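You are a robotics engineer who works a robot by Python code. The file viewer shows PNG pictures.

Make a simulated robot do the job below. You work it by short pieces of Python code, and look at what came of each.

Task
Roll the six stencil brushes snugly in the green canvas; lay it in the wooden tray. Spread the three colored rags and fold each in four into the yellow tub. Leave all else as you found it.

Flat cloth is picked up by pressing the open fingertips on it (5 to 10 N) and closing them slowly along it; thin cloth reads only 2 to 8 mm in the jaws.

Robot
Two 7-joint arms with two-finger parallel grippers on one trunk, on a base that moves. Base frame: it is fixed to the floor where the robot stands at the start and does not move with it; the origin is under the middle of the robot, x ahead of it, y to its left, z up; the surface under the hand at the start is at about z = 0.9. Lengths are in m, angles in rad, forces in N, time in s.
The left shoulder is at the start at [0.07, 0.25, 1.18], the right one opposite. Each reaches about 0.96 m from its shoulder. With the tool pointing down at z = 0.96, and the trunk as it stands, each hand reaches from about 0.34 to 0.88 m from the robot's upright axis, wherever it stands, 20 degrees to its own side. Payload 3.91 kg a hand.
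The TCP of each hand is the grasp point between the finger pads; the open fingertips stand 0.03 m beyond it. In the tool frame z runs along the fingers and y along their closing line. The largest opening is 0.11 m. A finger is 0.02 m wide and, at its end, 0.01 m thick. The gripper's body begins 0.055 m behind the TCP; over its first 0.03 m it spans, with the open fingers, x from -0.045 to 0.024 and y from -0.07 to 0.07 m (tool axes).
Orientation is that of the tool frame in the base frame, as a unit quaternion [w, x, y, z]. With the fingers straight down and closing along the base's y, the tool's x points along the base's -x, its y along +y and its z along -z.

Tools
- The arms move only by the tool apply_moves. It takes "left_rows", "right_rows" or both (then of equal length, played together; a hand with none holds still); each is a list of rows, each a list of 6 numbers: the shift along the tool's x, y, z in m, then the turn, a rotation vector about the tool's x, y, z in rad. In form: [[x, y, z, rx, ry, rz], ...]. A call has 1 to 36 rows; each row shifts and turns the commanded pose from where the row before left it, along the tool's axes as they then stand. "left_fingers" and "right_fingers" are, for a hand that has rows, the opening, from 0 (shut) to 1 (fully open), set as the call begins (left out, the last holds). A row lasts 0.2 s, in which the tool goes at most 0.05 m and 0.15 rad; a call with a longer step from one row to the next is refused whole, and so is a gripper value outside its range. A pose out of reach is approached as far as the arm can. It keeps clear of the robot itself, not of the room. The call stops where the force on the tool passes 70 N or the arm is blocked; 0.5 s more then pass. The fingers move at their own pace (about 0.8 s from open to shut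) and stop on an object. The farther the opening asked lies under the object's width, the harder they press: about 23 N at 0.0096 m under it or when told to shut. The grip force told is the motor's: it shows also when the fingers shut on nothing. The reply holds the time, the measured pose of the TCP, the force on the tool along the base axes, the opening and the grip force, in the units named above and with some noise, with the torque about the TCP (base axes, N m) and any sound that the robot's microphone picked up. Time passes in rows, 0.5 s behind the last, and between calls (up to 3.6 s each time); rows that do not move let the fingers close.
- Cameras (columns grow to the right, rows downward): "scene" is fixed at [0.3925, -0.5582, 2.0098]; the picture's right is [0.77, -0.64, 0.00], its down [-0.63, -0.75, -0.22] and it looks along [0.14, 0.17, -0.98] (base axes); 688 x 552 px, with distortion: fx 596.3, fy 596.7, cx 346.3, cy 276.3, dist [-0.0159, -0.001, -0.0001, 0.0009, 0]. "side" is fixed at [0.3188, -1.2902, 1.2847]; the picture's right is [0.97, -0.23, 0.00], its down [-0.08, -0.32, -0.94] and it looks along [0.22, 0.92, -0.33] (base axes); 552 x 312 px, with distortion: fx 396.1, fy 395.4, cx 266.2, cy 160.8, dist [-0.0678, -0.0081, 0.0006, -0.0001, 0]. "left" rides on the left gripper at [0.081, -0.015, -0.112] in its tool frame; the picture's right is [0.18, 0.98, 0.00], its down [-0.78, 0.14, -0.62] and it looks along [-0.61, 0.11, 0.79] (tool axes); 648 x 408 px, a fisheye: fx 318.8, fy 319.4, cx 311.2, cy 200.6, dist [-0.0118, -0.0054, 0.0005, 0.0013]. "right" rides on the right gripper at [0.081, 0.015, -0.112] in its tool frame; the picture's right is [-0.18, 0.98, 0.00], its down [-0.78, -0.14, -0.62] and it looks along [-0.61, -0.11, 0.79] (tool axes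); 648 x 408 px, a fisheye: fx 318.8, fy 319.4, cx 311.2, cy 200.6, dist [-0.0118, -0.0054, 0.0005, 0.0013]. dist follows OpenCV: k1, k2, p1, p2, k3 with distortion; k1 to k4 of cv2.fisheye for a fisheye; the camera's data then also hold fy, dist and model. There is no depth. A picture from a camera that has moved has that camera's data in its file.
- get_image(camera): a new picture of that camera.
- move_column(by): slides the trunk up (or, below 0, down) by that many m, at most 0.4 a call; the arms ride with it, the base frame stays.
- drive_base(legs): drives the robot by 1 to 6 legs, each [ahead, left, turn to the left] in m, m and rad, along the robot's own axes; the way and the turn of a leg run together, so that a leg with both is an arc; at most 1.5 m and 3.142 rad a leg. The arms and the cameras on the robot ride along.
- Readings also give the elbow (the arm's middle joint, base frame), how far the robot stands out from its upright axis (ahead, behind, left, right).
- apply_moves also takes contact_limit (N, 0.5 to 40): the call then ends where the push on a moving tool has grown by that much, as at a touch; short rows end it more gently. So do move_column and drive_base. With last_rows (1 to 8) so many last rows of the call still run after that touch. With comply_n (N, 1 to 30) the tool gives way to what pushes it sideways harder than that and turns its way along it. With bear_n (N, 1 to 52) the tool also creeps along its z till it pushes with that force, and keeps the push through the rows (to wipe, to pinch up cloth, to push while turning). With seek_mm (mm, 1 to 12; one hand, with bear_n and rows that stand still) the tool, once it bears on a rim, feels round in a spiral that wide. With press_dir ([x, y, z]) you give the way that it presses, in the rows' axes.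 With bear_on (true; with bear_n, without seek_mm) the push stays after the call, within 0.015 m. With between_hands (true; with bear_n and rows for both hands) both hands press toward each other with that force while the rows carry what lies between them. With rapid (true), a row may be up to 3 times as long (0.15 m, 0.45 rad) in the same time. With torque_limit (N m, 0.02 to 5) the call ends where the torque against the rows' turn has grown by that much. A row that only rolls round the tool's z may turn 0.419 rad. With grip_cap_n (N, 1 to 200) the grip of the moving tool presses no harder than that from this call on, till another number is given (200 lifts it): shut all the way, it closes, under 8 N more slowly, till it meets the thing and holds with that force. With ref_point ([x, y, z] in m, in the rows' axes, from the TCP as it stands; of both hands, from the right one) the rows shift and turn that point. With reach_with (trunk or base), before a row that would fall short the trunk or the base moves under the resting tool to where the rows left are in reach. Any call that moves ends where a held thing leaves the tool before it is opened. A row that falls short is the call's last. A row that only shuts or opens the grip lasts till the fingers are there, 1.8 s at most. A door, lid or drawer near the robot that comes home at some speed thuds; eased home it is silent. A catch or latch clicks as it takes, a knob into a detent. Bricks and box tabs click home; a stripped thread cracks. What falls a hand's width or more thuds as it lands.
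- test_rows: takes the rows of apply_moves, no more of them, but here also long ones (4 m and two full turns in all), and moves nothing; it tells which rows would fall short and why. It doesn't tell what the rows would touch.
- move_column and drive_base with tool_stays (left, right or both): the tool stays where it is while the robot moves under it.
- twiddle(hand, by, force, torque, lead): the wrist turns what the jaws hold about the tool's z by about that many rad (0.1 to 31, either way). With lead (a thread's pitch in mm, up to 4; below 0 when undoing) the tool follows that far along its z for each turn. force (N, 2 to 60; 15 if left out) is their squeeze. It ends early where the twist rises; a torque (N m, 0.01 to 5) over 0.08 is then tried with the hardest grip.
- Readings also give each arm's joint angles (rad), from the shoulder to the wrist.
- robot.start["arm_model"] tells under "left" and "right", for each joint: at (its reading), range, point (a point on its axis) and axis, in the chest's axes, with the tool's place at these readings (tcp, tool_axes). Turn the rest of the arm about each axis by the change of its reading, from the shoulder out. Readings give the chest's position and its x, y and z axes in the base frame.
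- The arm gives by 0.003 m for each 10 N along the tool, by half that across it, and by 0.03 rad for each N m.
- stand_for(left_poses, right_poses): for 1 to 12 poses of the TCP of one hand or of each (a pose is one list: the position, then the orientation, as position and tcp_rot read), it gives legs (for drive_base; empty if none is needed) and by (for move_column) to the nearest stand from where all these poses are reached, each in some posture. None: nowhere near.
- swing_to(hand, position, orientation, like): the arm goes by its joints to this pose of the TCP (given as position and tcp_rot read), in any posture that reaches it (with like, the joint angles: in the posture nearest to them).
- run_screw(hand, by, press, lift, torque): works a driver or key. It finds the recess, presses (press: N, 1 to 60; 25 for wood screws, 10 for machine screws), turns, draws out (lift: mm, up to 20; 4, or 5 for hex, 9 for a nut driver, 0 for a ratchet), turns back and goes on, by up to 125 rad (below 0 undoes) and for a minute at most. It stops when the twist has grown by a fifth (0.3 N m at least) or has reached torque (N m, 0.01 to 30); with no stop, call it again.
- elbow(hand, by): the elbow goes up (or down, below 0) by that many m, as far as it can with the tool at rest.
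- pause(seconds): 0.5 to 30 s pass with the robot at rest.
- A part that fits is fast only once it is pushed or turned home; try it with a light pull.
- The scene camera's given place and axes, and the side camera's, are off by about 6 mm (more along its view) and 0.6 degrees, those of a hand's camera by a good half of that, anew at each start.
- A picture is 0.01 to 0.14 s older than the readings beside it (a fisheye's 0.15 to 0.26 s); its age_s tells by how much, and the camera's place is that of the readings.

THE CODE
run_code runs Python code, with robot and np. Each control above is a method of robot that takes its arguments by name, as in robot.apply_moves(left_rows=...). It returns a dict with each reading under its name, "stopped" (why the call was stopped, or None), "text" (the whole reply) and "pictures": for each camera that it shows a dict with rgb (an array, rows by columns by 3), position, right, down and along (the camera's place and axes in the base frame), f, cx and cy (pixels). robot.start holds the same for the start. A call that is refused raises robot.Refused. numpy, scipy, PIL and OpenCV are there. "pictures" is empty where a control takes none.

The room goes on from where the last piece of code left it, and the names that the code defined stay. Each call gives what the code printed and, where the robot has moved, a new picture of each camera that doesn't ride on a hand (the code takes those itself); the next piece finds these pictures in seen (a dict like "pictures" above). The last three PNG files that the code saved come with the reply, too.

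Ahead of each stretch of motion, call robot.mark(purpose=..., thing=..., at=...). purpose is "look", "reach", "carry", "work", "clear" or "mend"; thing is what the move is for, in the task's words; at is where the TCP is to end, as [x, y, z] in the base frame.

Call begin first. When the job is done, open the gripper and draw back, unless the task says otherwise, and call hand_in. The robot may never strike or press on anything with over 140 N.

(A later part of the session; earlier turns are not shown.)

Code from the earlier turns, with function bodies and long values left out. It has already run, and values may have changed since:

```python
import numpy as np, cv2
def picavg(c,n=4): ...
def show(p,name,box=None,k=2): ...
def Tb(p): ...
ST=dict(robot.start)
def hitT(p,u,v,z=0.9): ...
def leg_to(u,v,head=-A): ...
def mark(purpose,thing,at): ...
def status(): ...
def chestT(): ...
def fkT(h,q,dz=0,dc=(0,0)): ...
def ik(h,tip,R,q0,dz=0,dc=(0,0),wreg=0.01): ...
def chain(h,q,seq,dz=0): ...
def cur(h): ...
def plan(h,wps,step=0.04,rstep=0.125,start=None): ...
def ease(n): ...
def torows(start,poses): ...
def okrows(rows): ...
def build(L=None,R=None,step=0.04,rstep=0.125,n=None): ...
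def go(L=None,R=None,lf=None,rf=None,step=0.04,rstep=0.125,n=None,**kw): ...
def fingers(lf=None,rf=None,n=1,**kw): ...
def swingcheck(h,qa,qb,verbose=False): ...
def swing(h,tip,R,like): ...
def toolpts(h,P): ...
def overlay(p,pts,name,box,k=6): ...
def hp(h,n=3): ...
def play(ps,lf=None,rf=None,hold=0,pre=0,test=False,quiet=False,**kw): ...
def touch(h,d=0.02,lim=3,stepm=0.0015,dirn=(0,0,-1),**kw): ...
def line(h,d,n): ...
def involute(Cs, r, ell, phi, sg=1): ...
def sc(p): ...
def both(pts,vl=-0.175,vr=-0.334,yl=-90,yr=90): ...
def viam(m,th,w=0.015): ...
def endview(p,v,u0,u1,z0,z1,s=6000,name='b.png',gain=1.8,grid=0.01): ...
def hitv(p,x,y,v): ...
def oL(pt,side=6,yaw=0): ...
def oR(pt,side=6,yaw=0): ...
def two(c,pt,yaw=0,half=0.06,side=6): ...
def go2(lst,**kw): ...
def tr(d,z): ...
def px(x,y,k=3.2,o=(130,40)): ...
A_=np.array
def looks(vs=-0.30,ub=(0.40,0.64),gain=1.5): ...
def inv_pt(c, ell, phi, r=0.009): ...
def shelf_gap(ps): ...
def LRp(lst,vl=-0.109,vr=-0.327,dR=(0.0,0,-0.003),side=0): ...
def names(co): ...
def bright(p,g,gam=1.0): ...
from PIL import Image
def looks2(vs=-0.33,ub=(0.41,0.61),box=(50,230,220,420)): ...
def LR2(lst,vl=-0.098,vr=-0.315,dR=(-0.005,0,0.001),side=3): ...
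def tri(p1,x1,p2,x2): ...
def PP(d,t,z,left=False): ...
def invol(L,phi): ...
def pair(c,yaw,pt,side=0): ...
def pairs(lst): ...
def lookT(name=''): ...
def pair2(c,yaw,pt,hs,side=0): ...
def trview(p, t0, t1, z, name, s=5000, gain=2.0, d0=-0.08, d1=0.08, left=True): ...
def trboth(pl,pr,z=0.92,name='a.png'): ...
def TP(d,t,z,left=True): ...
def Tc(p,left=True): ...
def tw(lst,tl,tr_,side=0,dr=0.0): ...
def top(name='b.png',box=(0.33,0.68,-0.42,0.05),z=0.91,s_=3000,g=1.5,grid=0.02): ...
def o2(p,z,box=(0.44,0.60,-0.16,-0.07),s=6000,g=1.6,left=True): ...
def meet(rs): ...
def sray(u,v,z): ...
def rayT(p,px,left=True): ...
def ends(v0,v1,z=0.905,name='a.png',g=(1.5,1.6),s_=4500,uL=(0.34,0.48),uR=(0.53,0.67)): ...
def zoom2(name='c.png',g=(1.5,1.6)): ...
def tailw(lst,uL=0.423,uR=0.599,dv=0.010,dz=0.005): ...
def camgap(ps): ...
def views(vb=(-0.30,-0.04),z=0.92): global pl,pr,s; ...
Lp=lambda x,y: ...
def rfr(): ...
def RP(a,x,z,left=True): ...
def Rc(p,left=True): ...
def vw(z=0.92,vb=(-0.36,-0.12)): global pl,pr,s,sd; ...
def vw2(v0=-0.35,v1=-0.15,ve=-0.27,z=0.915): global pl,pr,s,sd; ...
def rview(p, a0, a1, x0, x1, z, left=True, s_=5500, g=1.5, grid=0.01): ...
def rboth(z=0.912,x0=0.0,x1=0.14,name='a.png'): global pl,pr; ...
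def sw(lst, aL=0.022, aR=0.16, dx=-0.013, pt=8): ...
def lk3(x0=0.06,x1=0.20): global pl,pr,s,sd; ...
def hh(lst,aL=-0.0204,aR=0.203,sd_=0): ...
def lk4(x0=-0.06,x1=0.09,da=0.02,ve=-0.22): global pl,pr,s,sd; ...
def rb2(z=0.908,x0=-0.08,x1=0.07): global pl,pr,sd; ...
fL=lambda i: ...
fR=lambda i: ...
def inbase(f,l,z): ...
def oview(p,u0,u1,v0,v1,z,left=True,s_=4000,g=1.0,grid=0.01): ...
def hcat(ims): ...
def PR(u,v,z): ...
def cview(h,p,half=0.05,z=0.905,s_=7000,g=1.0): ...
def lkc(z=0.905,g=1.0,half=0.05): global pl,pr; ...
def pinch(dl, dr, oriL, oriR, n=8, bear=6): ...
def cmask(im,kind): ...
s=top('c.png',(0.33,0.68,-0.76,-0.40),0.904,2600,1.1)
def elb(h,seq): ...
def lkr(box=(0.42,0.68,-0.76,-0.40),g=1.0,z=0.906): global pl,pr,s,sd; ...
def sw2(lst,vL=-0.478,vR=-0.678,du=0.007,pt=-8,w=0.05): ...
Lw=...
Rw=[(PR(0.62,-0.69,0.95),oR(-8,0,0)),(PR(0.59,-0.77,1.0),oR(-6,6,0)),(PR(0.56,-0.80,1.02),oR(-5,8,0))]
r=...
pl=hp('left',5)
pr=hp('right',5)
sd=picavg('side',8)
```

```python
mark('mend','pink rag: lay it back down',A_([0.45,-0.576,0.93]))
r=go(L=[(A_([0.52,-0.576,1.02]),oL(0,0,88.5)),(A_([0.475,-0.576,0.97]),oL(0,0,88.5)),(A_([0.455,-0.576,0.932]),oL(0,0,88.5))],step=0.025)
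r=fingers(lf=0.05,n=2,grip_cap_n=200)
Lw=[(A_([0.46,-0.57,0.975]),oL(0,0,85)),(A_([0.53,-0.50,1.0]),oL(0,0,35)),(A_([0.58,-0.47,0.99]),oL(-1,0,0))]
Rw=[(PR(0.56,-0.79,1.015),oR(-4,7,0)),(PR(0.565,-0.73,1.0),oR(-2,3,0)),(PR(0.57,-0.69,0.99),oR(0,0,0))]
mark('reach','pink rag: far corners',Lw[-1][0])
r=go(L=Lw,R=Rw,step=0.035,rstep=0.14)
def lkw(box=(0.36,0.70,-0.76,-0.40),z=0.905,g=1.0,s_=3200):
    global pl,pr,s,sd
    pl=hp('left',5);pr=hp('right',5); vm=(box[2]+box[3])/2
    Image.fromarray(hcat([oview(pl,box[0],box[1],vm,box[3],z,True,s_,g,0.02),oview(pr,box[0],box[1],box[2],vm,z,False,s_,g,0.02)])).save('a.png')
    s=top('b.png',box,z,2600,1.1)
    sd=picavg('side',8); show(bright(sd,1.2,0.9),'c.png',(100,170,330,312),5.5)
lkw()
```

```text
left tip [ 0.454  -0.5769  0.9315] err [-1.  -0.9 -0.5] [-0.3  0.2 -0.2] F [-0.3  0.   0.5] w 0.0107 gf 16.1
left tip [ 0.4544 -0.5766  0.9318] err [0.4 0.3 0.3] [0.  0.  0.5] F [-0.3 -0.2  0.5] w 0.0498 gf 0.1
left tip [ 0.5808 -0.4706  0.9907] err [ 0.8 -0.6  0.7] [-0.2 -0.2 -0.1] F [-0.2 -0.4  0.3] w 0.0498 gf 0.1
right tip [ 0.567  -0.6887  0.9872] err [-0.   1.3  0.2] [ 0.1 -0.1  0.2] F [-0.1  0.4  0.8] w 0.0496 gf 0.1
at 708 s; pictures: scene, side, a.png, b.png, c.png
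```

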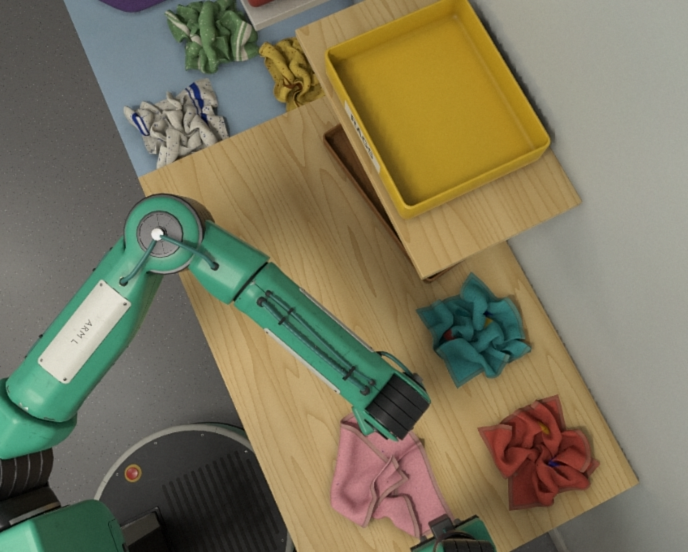

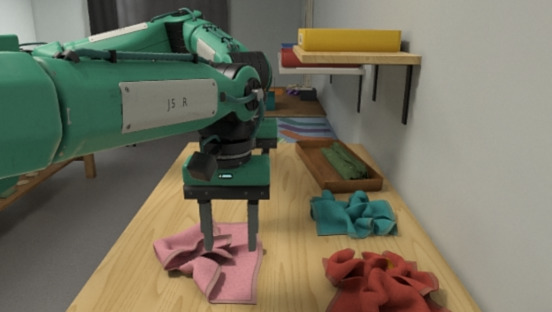

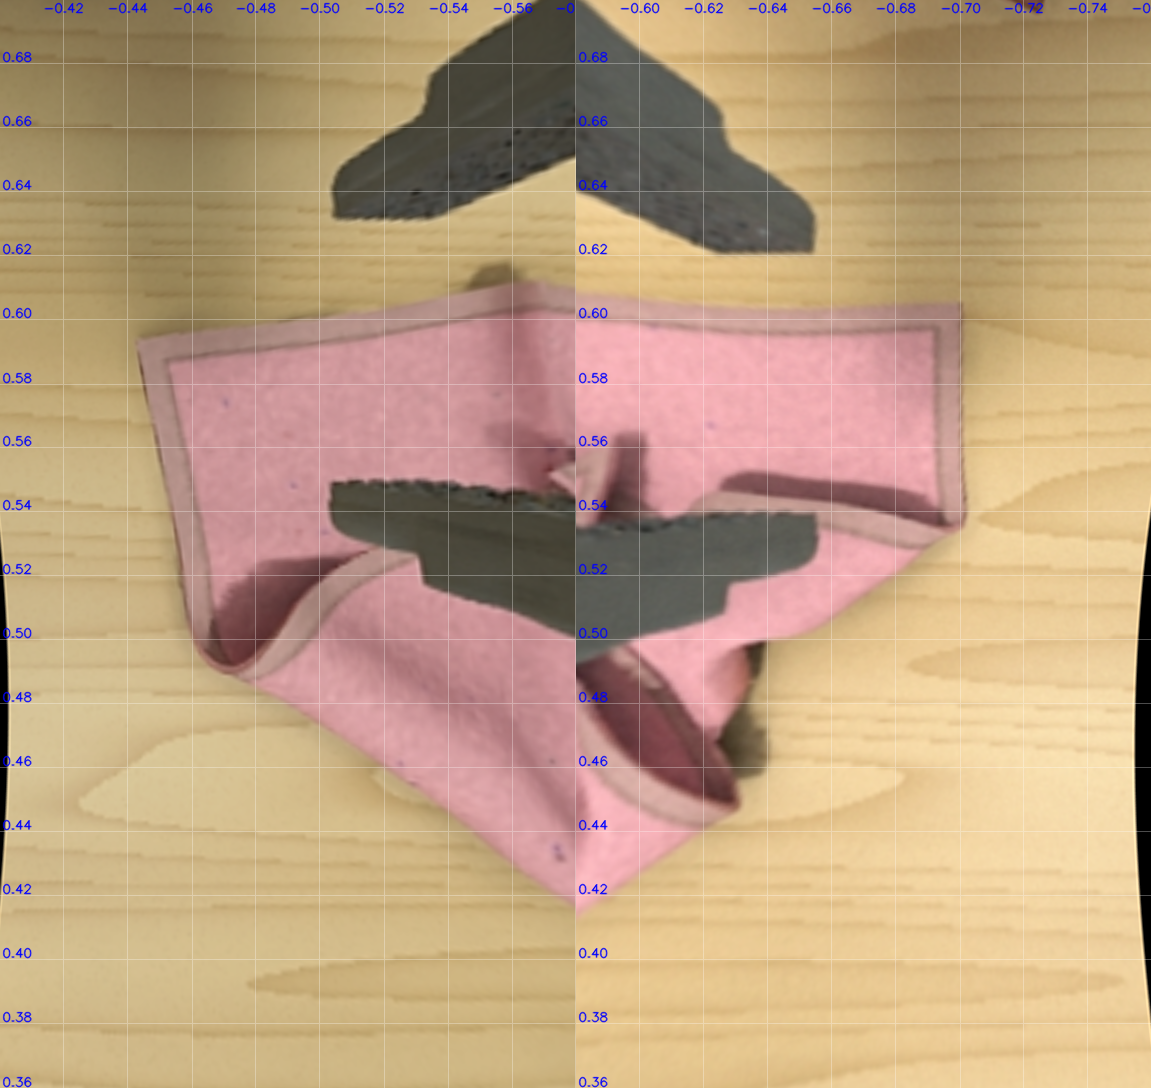

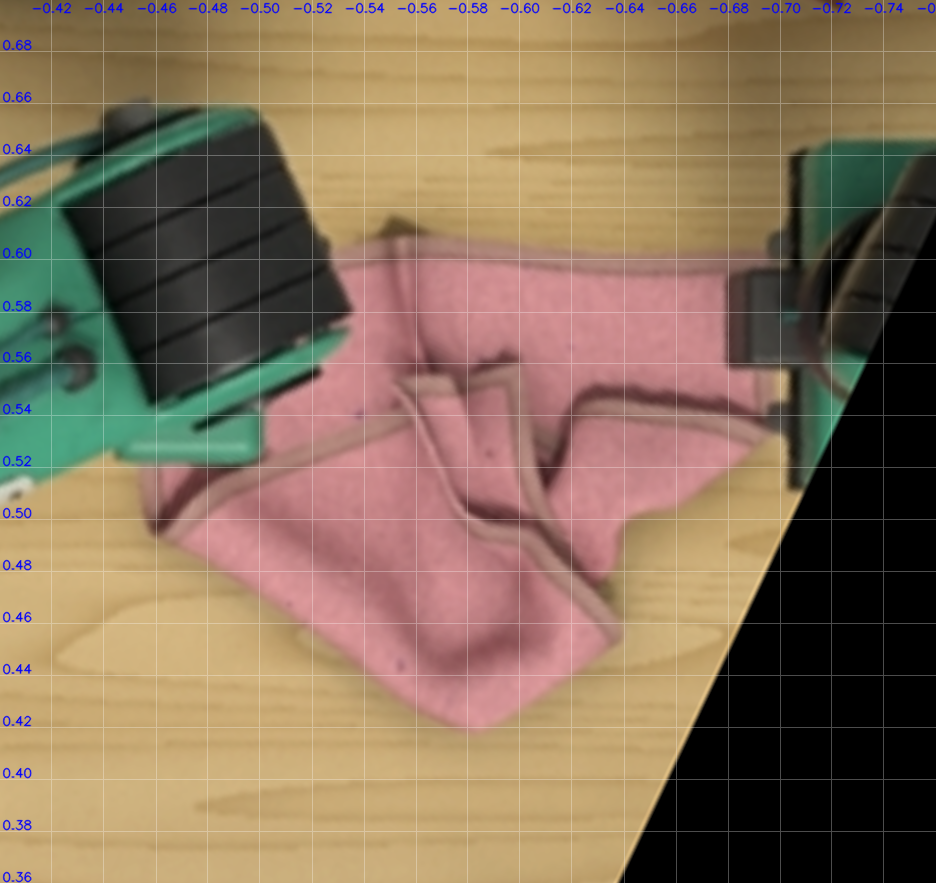

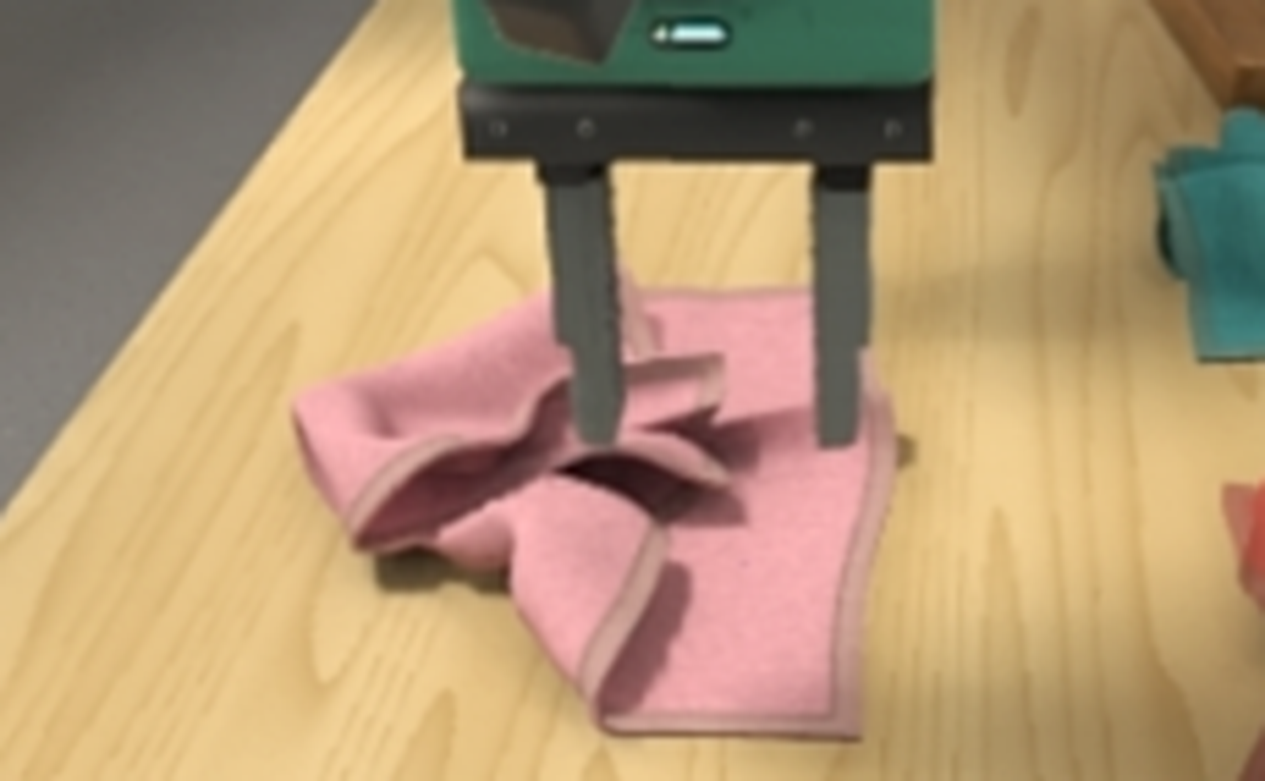

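```python
status()
```

```text
left tip [ 0.5808 -0.4706  0.9907] z [ 0.02 -0.   -1.  ] y [ 1.   -0.    0.02] F [-0.2 -0.4  0.3] w 0.0498 gf 0.1 elb [ 0.4  -0.15  1.27] q [ 1.85  0.48 -1.86  1.66  1.78 -1.38 -0.43]
right tip [ 0.567  -0.6887  0.9872] z [ 0.  0. -1.] y [-1. -0. -0.] F [-0.1  0.4  0.8] w 0.0496 gf 0.1 elb [ 0.38 -1.01  1.24] q [ 1.75  0.57 -1.74  1.72  1.71 -1.48 -0.46]
base [-0.025 -0.553] -0.5 chest z 1.1797 t 707.6 stopped None
at 708 s; pictures: none, as the robot has not moved
```

```python
lkw((0.36,0.70,-0.76,-0.40))
```

```text
at 708 s; pictures: a.png, b.png, c.png
```

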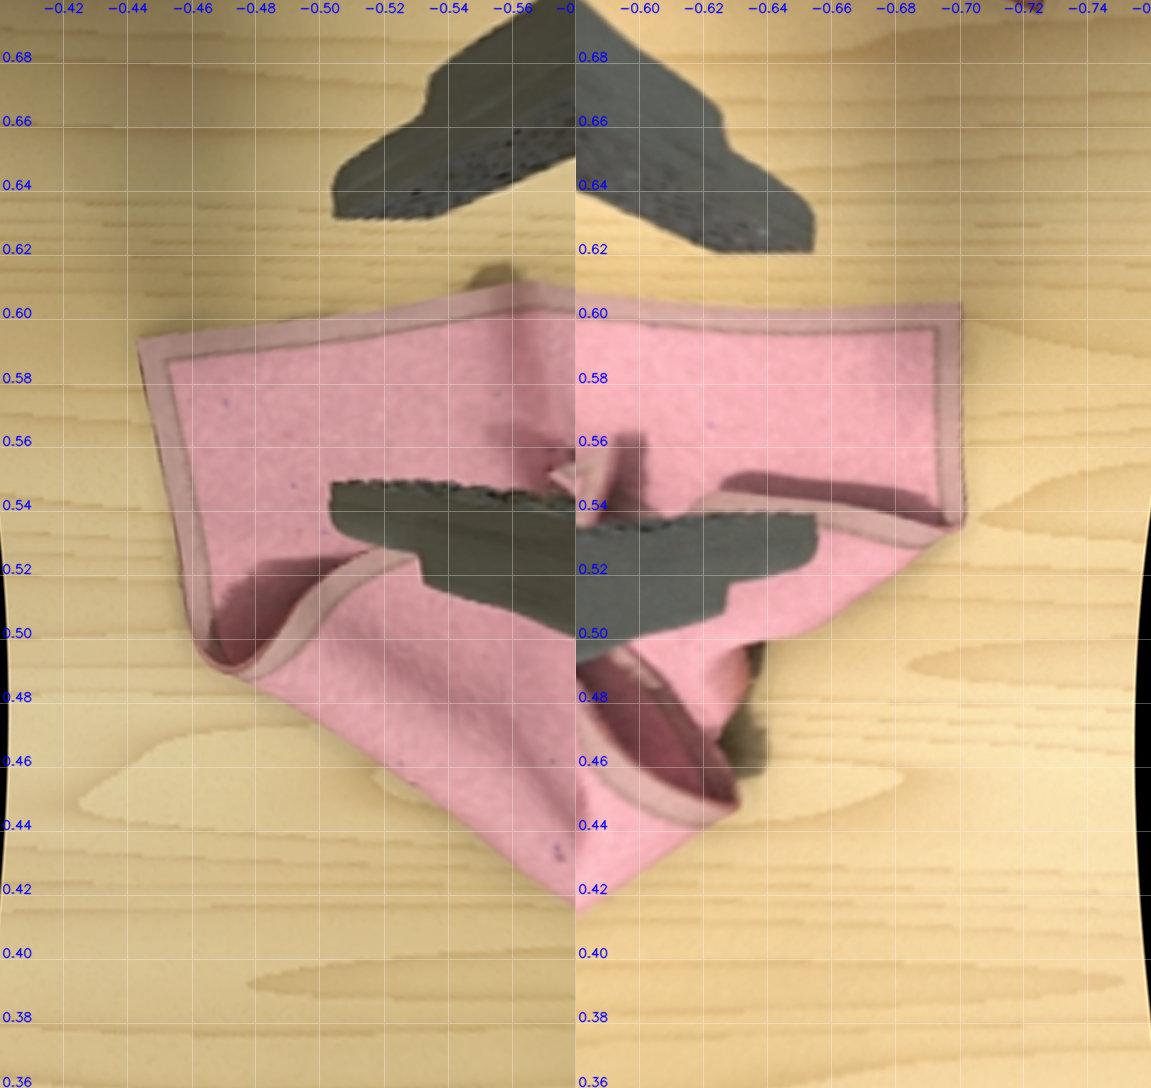

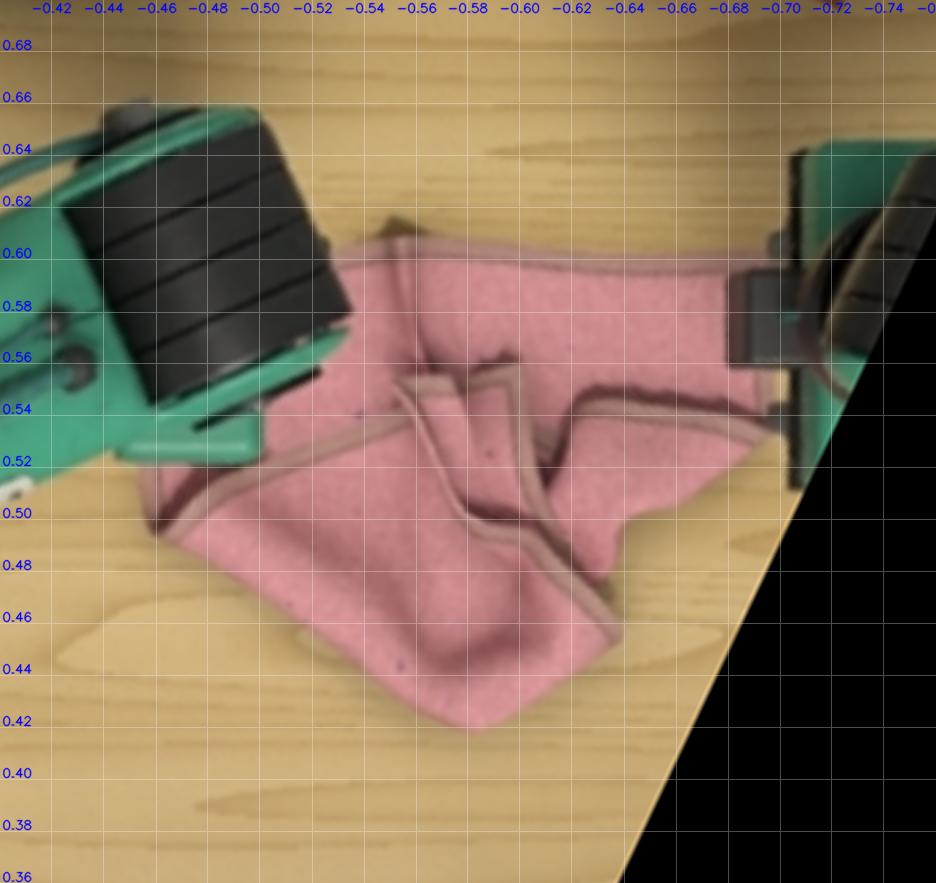

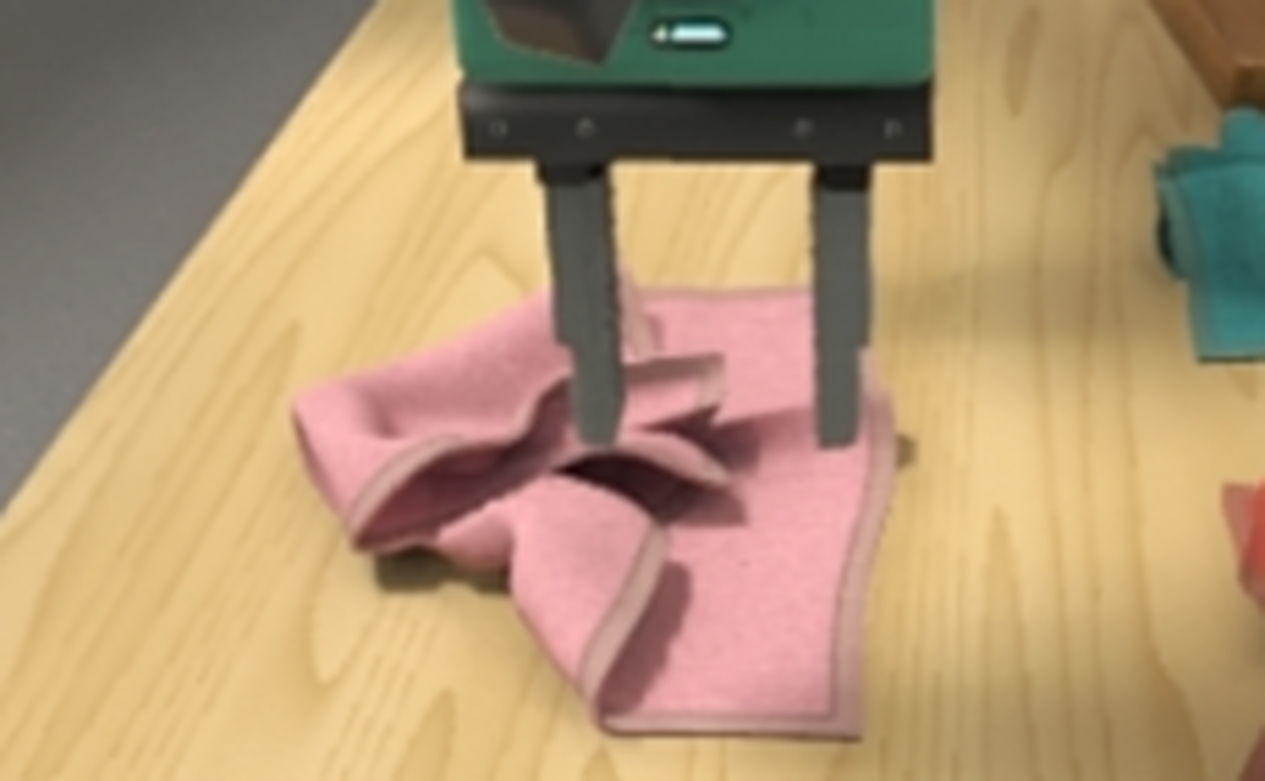

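```python
mark('reach','pink rag corners',[0.567,-0.46,0.934])
go(L=[(A_([0.568,-0.4603,0.912]),oL(-0.8,0,9))],R=[(PR(0.577,-0.688,0.912),oR(0,0,0))],lf=0.048,rf=0.048)
lkc(0.904)
```

```text
left tip [ 0.5682 -0.4601  0.9113] err [ 0.2  0.2 -0.7] [-0.1  0.1 -0. ] F [-0.6 -0.2  0. ] w 0.0498 gf 0.1
right tip [ 0.5739 -0.6879  0.9087] err [-0.1  0.1 -0.3] [-0.1 -0.2 -0.2] F [-0.   0.8  0.4] w 0.0496 gf 0.1
at 709 s; pictures: scene, side, a.png, b.png
```

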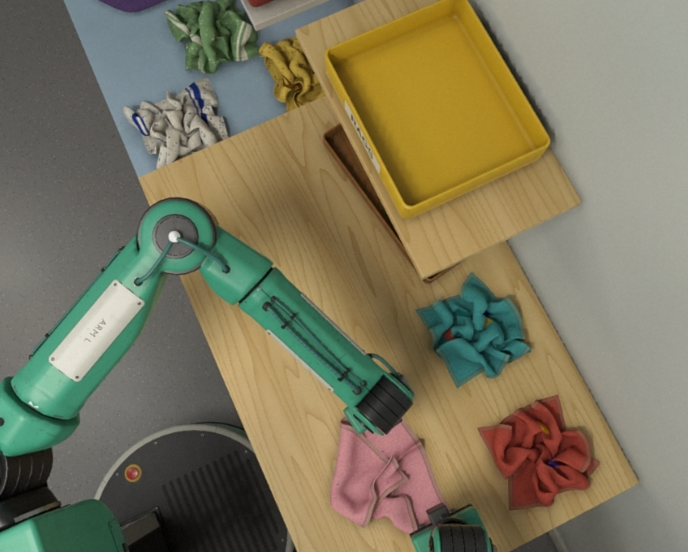

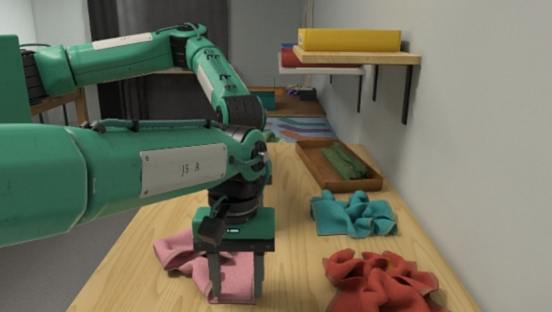

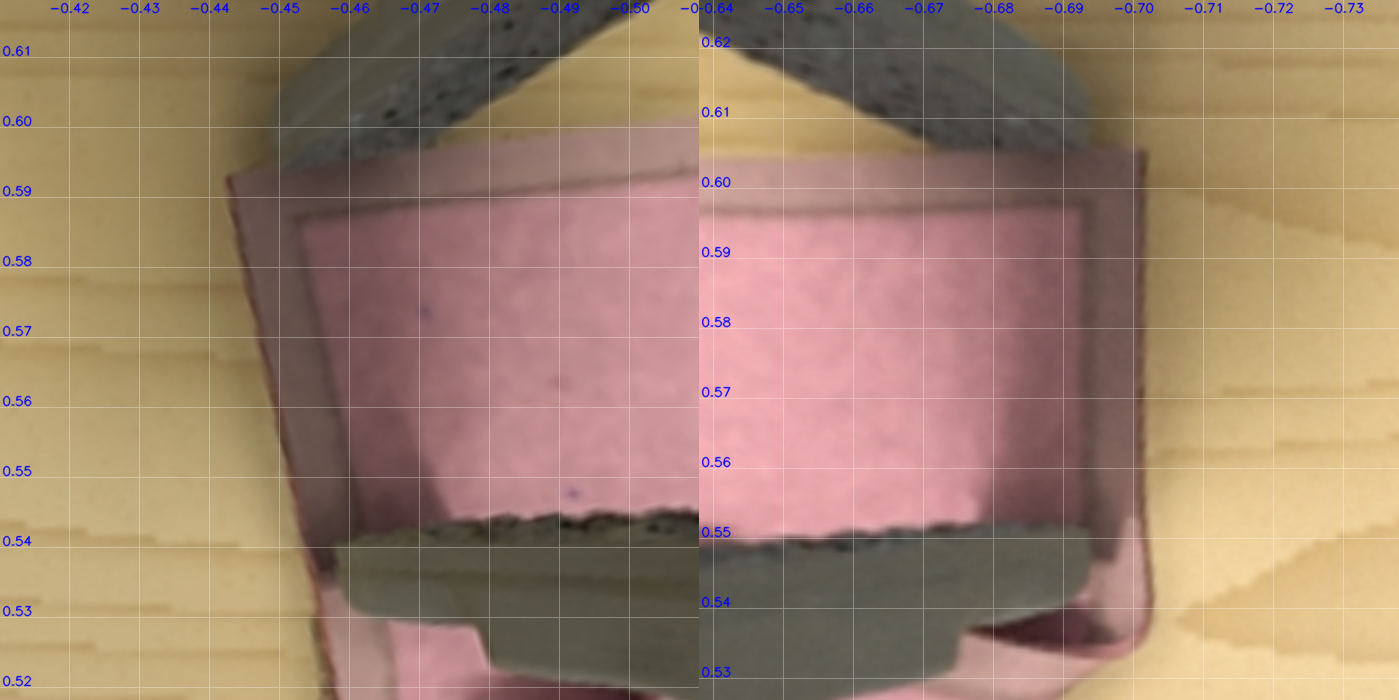

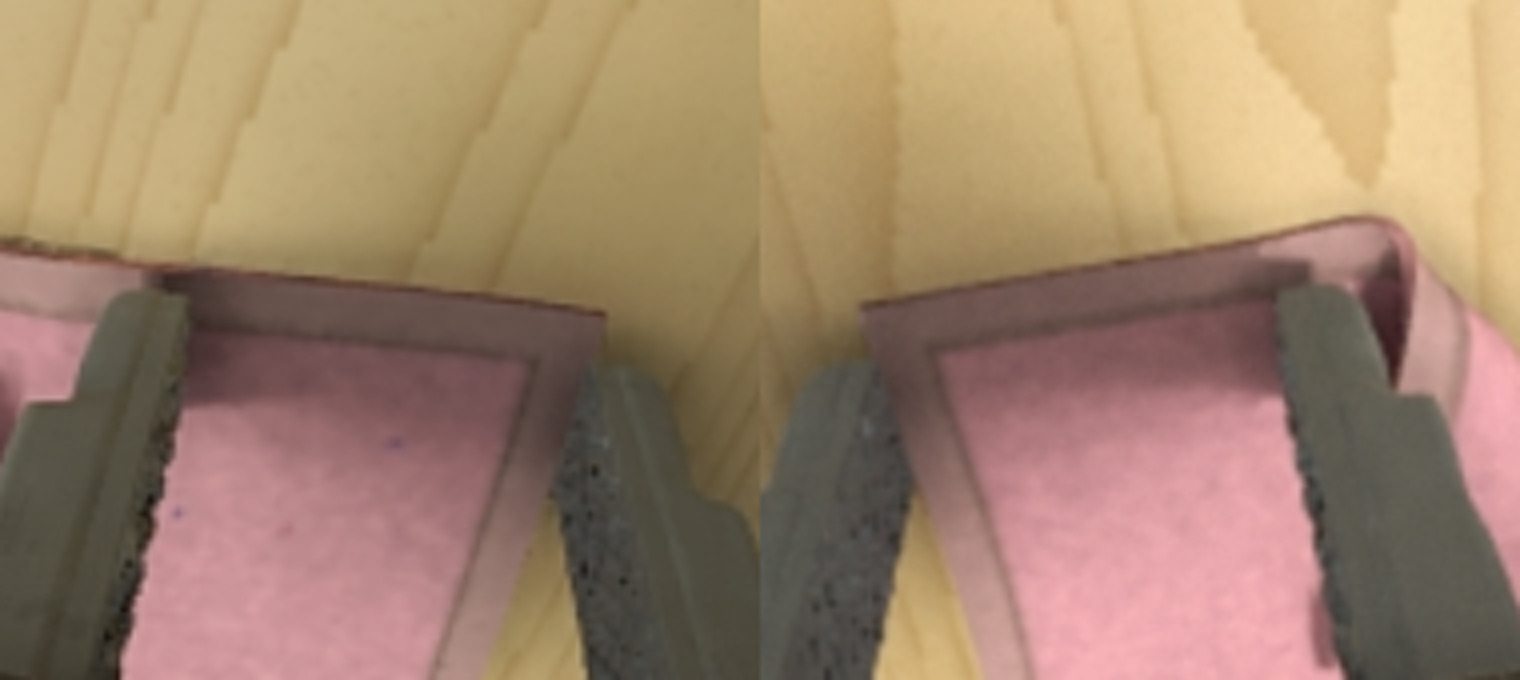

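```python
go(L=[(A_([0.5648,-0.4595,0.9052]),oL(-0.8,0,9))],R=[(PR(0.5752,-0.689,0.9052),oR(0,0,0))],n=2)
r=play({h:[cur(h)]*3 for h in('left','right')},bear_n=6)
for h in('left','right'): print(h,Tb(ST[h+'_ft_torque']).round(3))
lkc(0.904)
```

```text
left tip [ 0.5645 -0.4594  0.9056] err [-0.3  0.1  0.4] [-0.1  0.2 -0.2] F [-0.3 -0.1  0.7] w 0.0467 gf 0.1
right tip [ 0.5718 -0.6895  0.9021] err [-0.4 -0.5 -0.1] [ 0.  -0.2 -0.1] F [-0.1  0.6  0.8] w 0.0496 gf 0.1
left tip [ 0.5643 -0.4599  0.9045] err [-0.2 -0.5 -1.1] [-0.1  0.1  0.1] F [-0.2  0.1  6.2] w 0.0467 gf 0.2
right tip [ 0.5719 -0.689   0.9015] err [ 0.1  0.5 -0.6] [0.  0.3 0.1] F [-1.   0.4  7. ] w 0.0456 gf 0.7
left [-0.006  0.102 -0.02 ]
right [-0.132  0.152  0.   ]
at 711 s; pictures: scene, side, a.png, b.png
```

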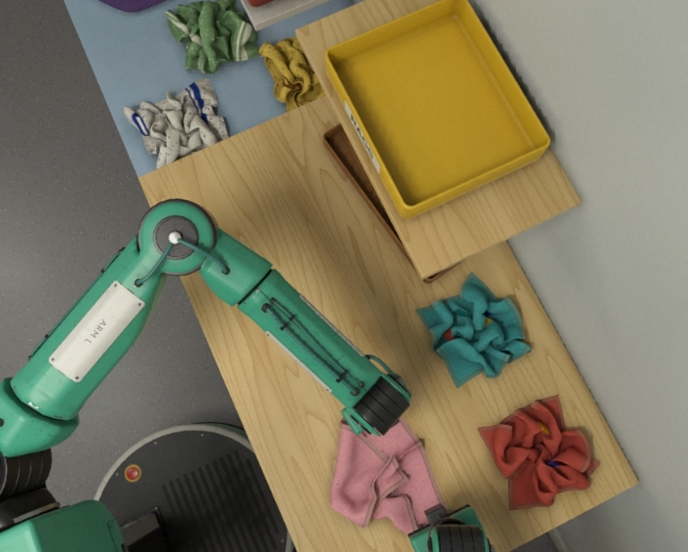

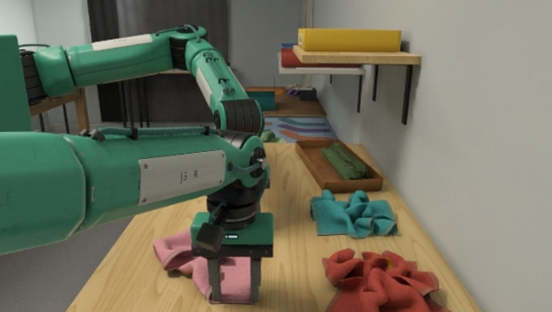

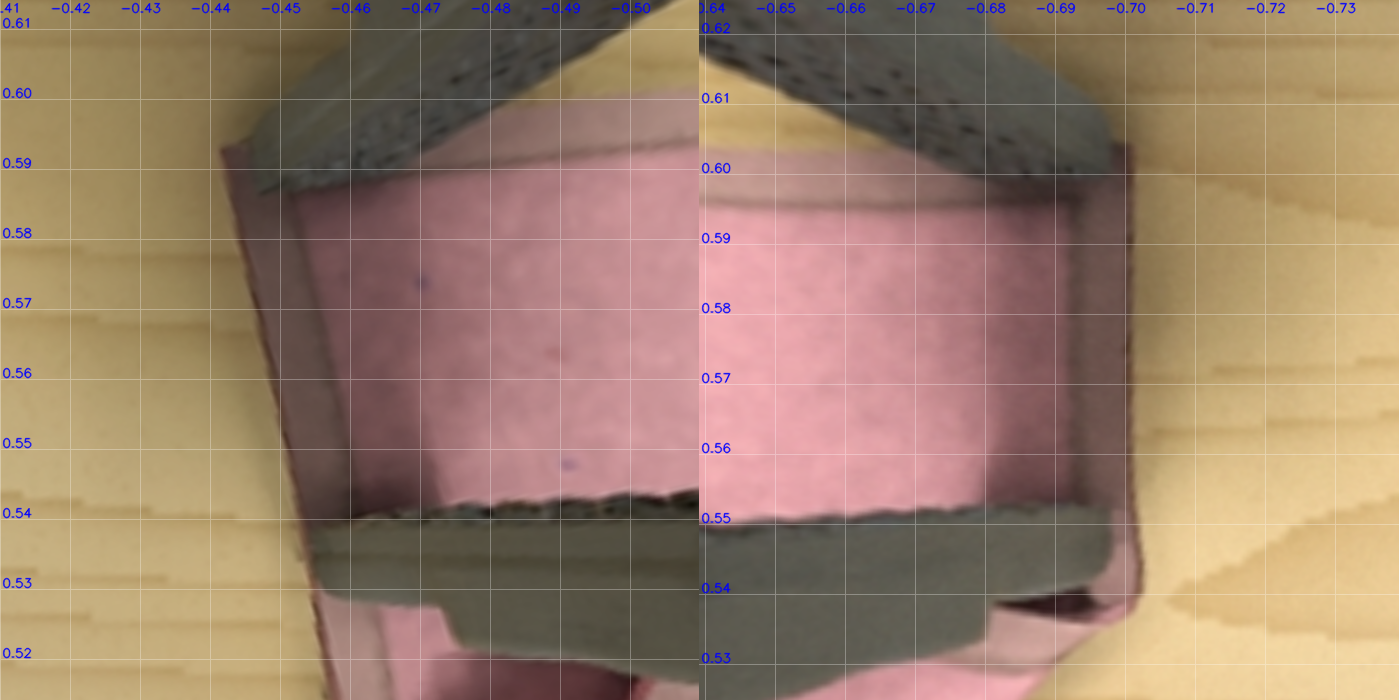

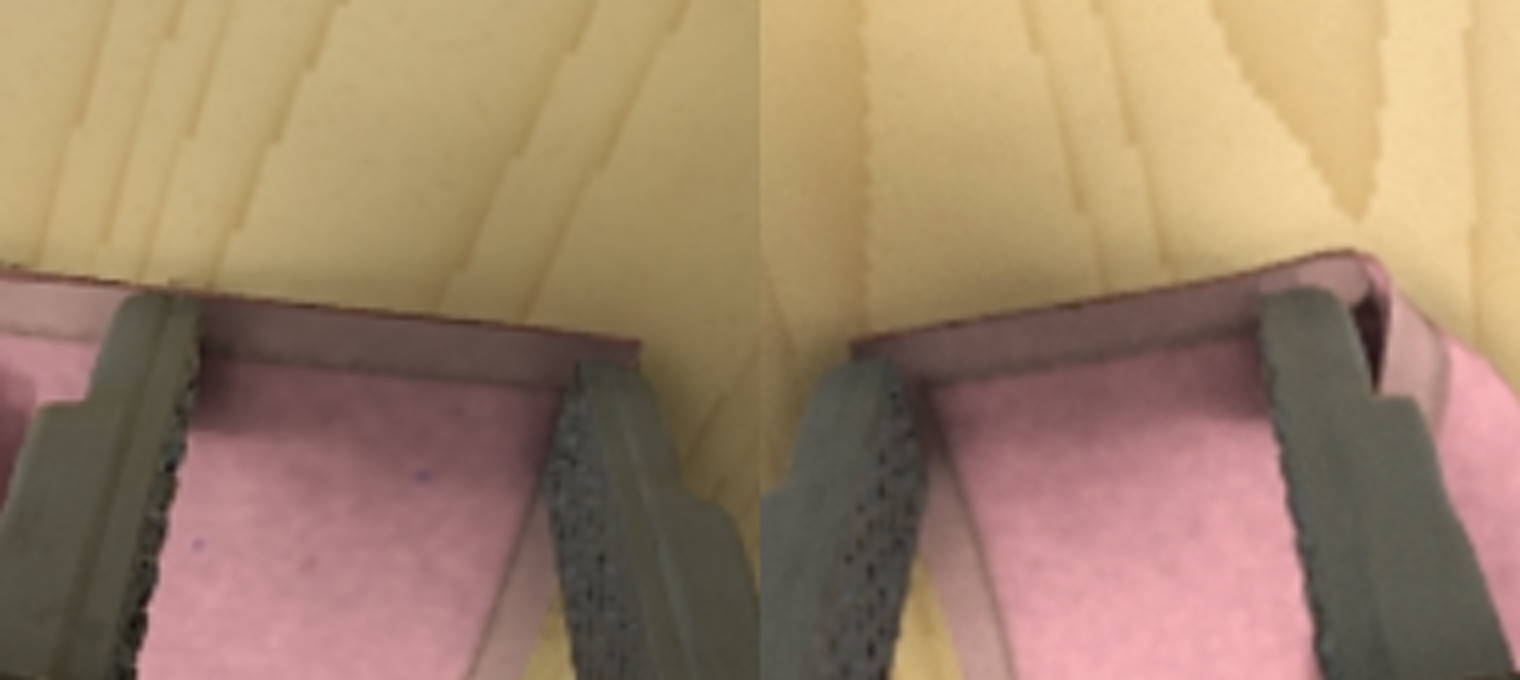

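```python
pL=cur('left')[0];pR=cur('right')[0]
r=play({'left':[(pL,oL(0.0,0,9))]*3,'right':[(pR,oR(1.1,0,0))]*3},bear_n=6)
for h in('left','right'): print(h,Tb(ST[h+'_ft_torque']).round(3))
```

```text
left tip [ 0.5644 -0.4599  0.9044] err [ 0.1 -0.  -0.1] [ 0.1 -0.1 -0.1] F [-0.9 -0.2  6. ] w 0.0466 gf 0.1
right tip [ 0.572  -0.6893  0.9015] err [ 0.1 -0.3  0. ] [-0.2 -0.2  0.4] F [-0.9  0.5  6.8] w 0.0474 gf 0.1
left [ 0.029 -0.034 -0.03 ]
right [-0.081 -0.124 -0.01 ]
at 712 s; pictures: scene, side
```

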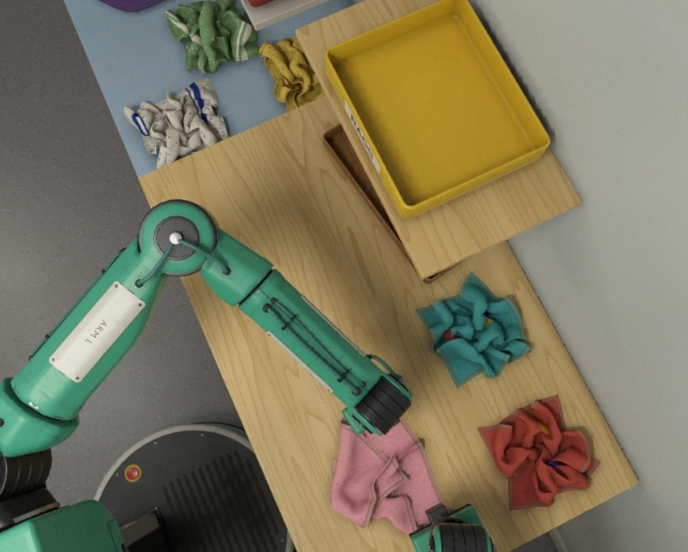

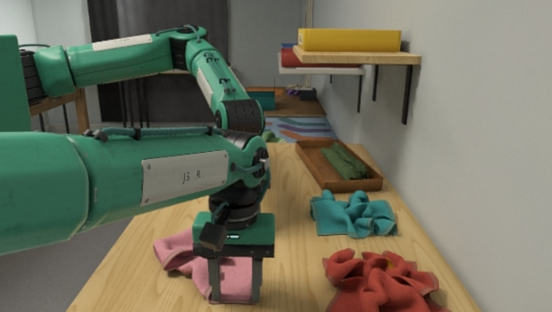

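```python
mark('reach','pink rag corners',[0.565,-0.46,0.934])
pL=cur('left')[0];pR=cur('right')[0]
r=play({'left':[(pL,oL(-0.2,0,9))]*19,'right':[(pR,oR(0.55,0,0))]*19},lf=0,rf=0,bear_n=6,grip_cap_n=7.8)
for h in('left','right'): print(h,Tb(ST[h+'_ft_torque']).round(3))
lkc(0.904)
```

```text
left tip [ 0.5652 -0.4596  0.9043] err [ 0.9  0.3 -0.1] [-0.1 -0.3  0.3] F [-0.3 -0.4  5.6] w 0.0029 gf 7.6
right tip [ 0.5724 -0.6892  0.9014] err [ 0.4  0.1 -0.1] [-0.1 -0.1 -0.2] F [0.5 0.8 7. ] w 0.0029 gf 7.5
left [ 0.015 -0.017 -0.01 ]
right [-0.089 -0.054  0.   ]
at 716 s; pictures: scene, side, a.png, b.png
```

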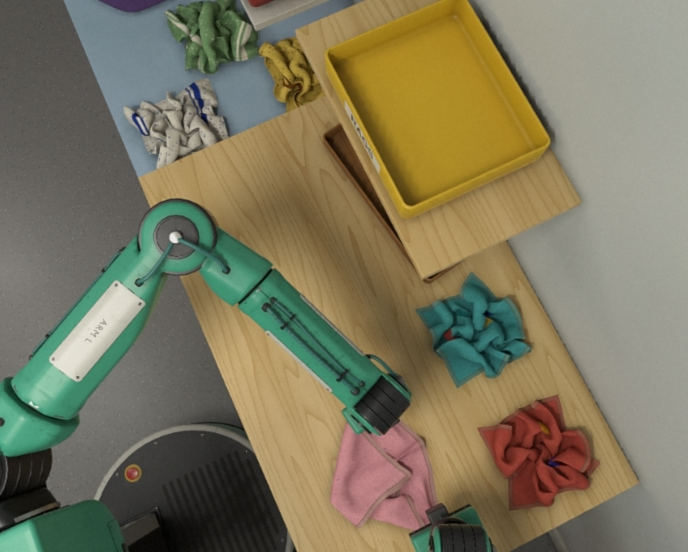

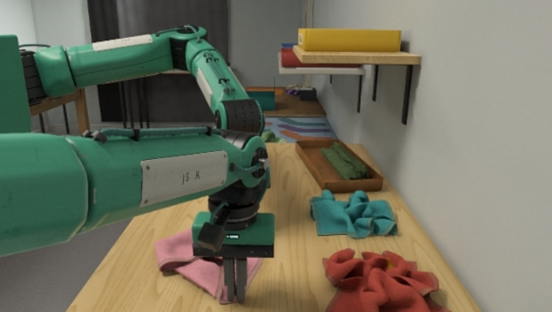

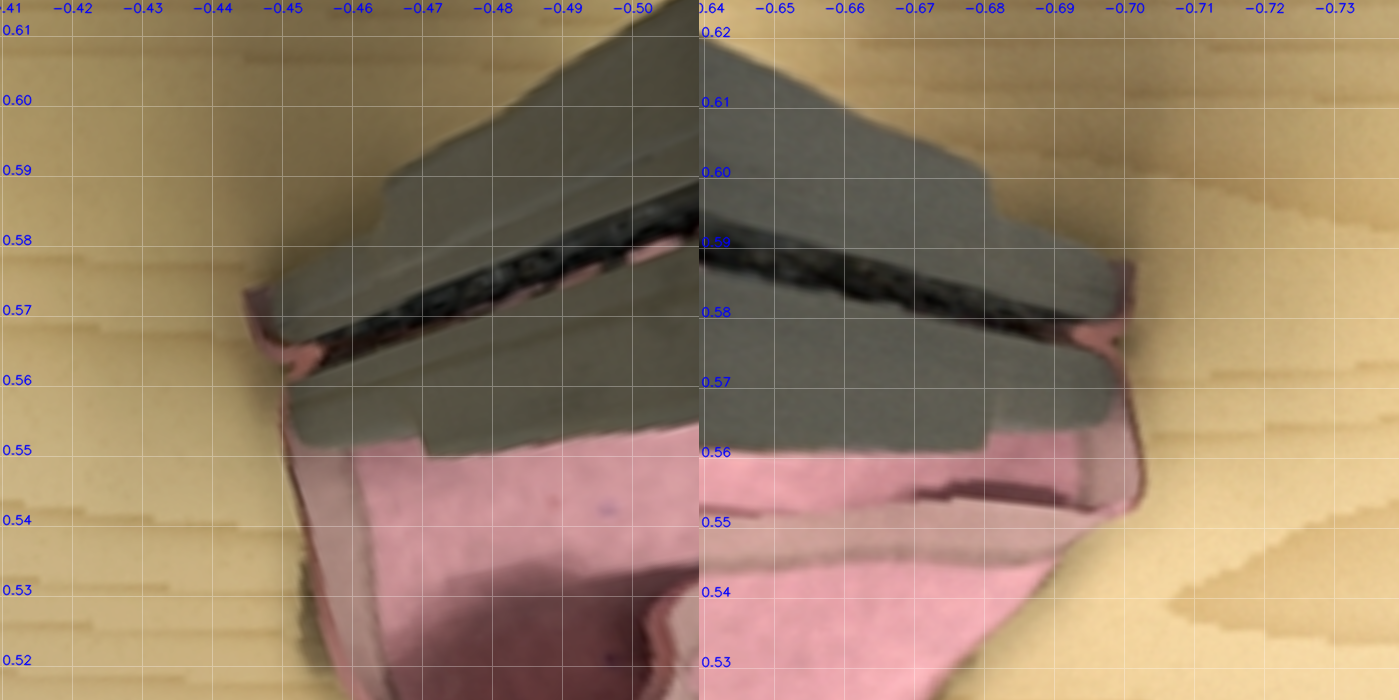

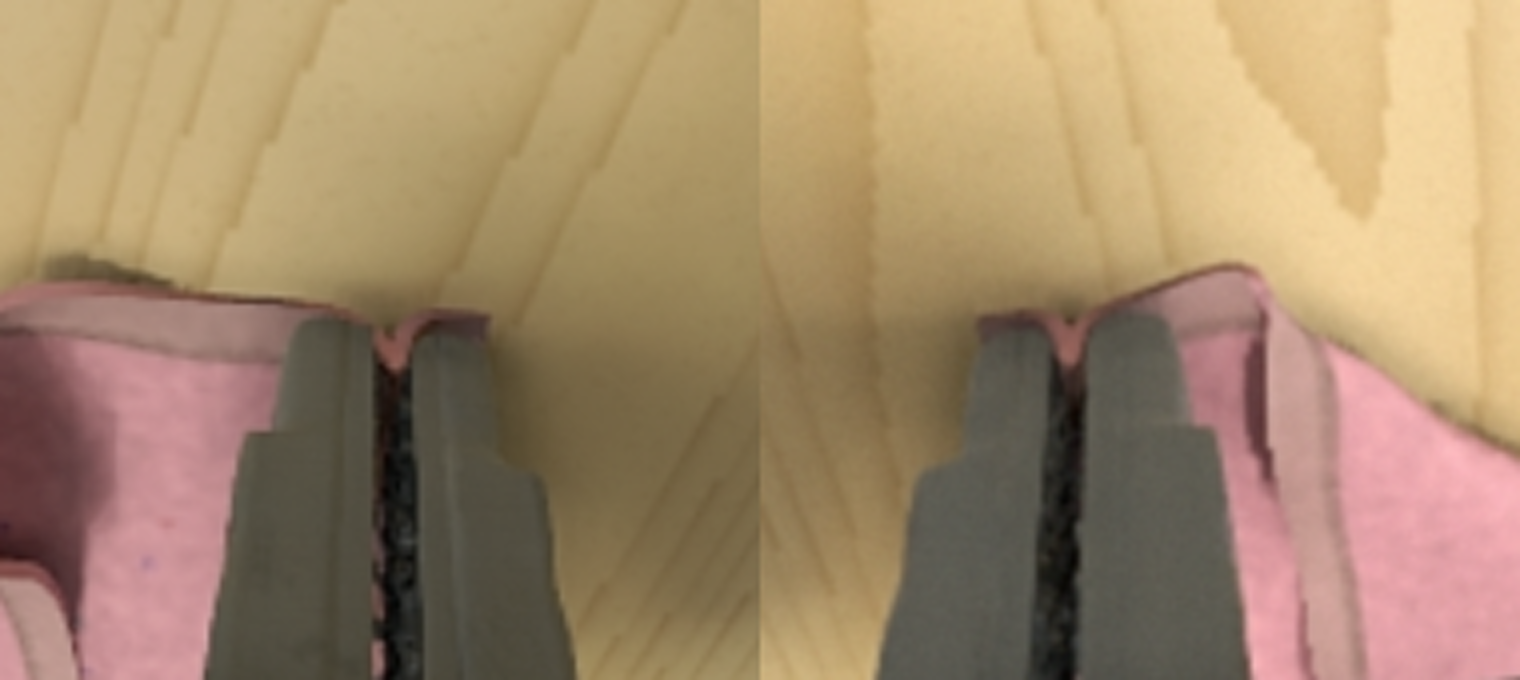

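```python
mark('work','pink rag',[0.60,-0.445,1.19])
Lw=[(A_([0.570,-0.455,0.96]),oL(0,0,5)),(A_([0.60,-0.447,1.165]),oL(0,0,0))]
Rw=[(PR(0.575,-0.688,0.96),oR(0,0,0)),(PR(0.60,-0.688,1.165),oR(0,0,0))]
elb('right',Rw); elb('left',Lw)
go(L=Lw,R=Rw,lf=0,rf=0,step=0.03,grip_cap_n=18,hold=2)
sd=picavg('side',8); show(bright(sd,1.2,0.9),'c.png',(80,60,400,312),4)
pl=hp('left',5);pr=hp('right',5)
Image.fromarray(cv2.resize(np.hstack([bright(pl,1,0.9)['rgb'],bright(pr,1,0.9)['rgb']]),None,fx=1.3,fy=1.3,interpolation=cv2.INTER_CUBIC)).save('a.png')
```

```text
right [ 1.7   0.56 -1.76  1.69  1.67 -1.44 -0.47] 0.0 elb [ 0.39 -1.01  1.22] wr [ 0.57 -0.69  1.18] dcam 0.3
right [ 1.95  0.49 -1.61  1.46  1.89 -1.74 -0.59] 0.0 elb [ 0.38 -0.98  1.31] wr [ 0.6  -0.69  1.38] dcam 0.32
left [ 1.81  0.5  -1.89  1.68  1.76 -1.35 -0.35] 0.0 elb [ 0.4  -0.13  1.26] wr [ 0.57 -0.46  1.18] dcam 1.06
left [ 2.03  0.45 -1.73  1.44  1.97 -1.67 -0.59] 0.0 elb [ 0.38 -0.15  1.34] wr [ 0.6  -0.45  1.39] dcam 1.05
left tip [ 0.5996 -0.4484  1.1625] err [-0.4 -1.4 -2.5] [ 0.4  0.4 -0.2] F [ 0.1 -0.2  0.4] w 0.0026 gf 23.3
right tip [ 0.5978 -0.6893  1.1594] err [ 0.8 -1.3 -2.6] [ 0.3  0.4 -0. ] F [-0.   0.5  0.6] w 0.0026 gf 23.2
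at 720 s; pictures: scene, side, c.png, a.png
```

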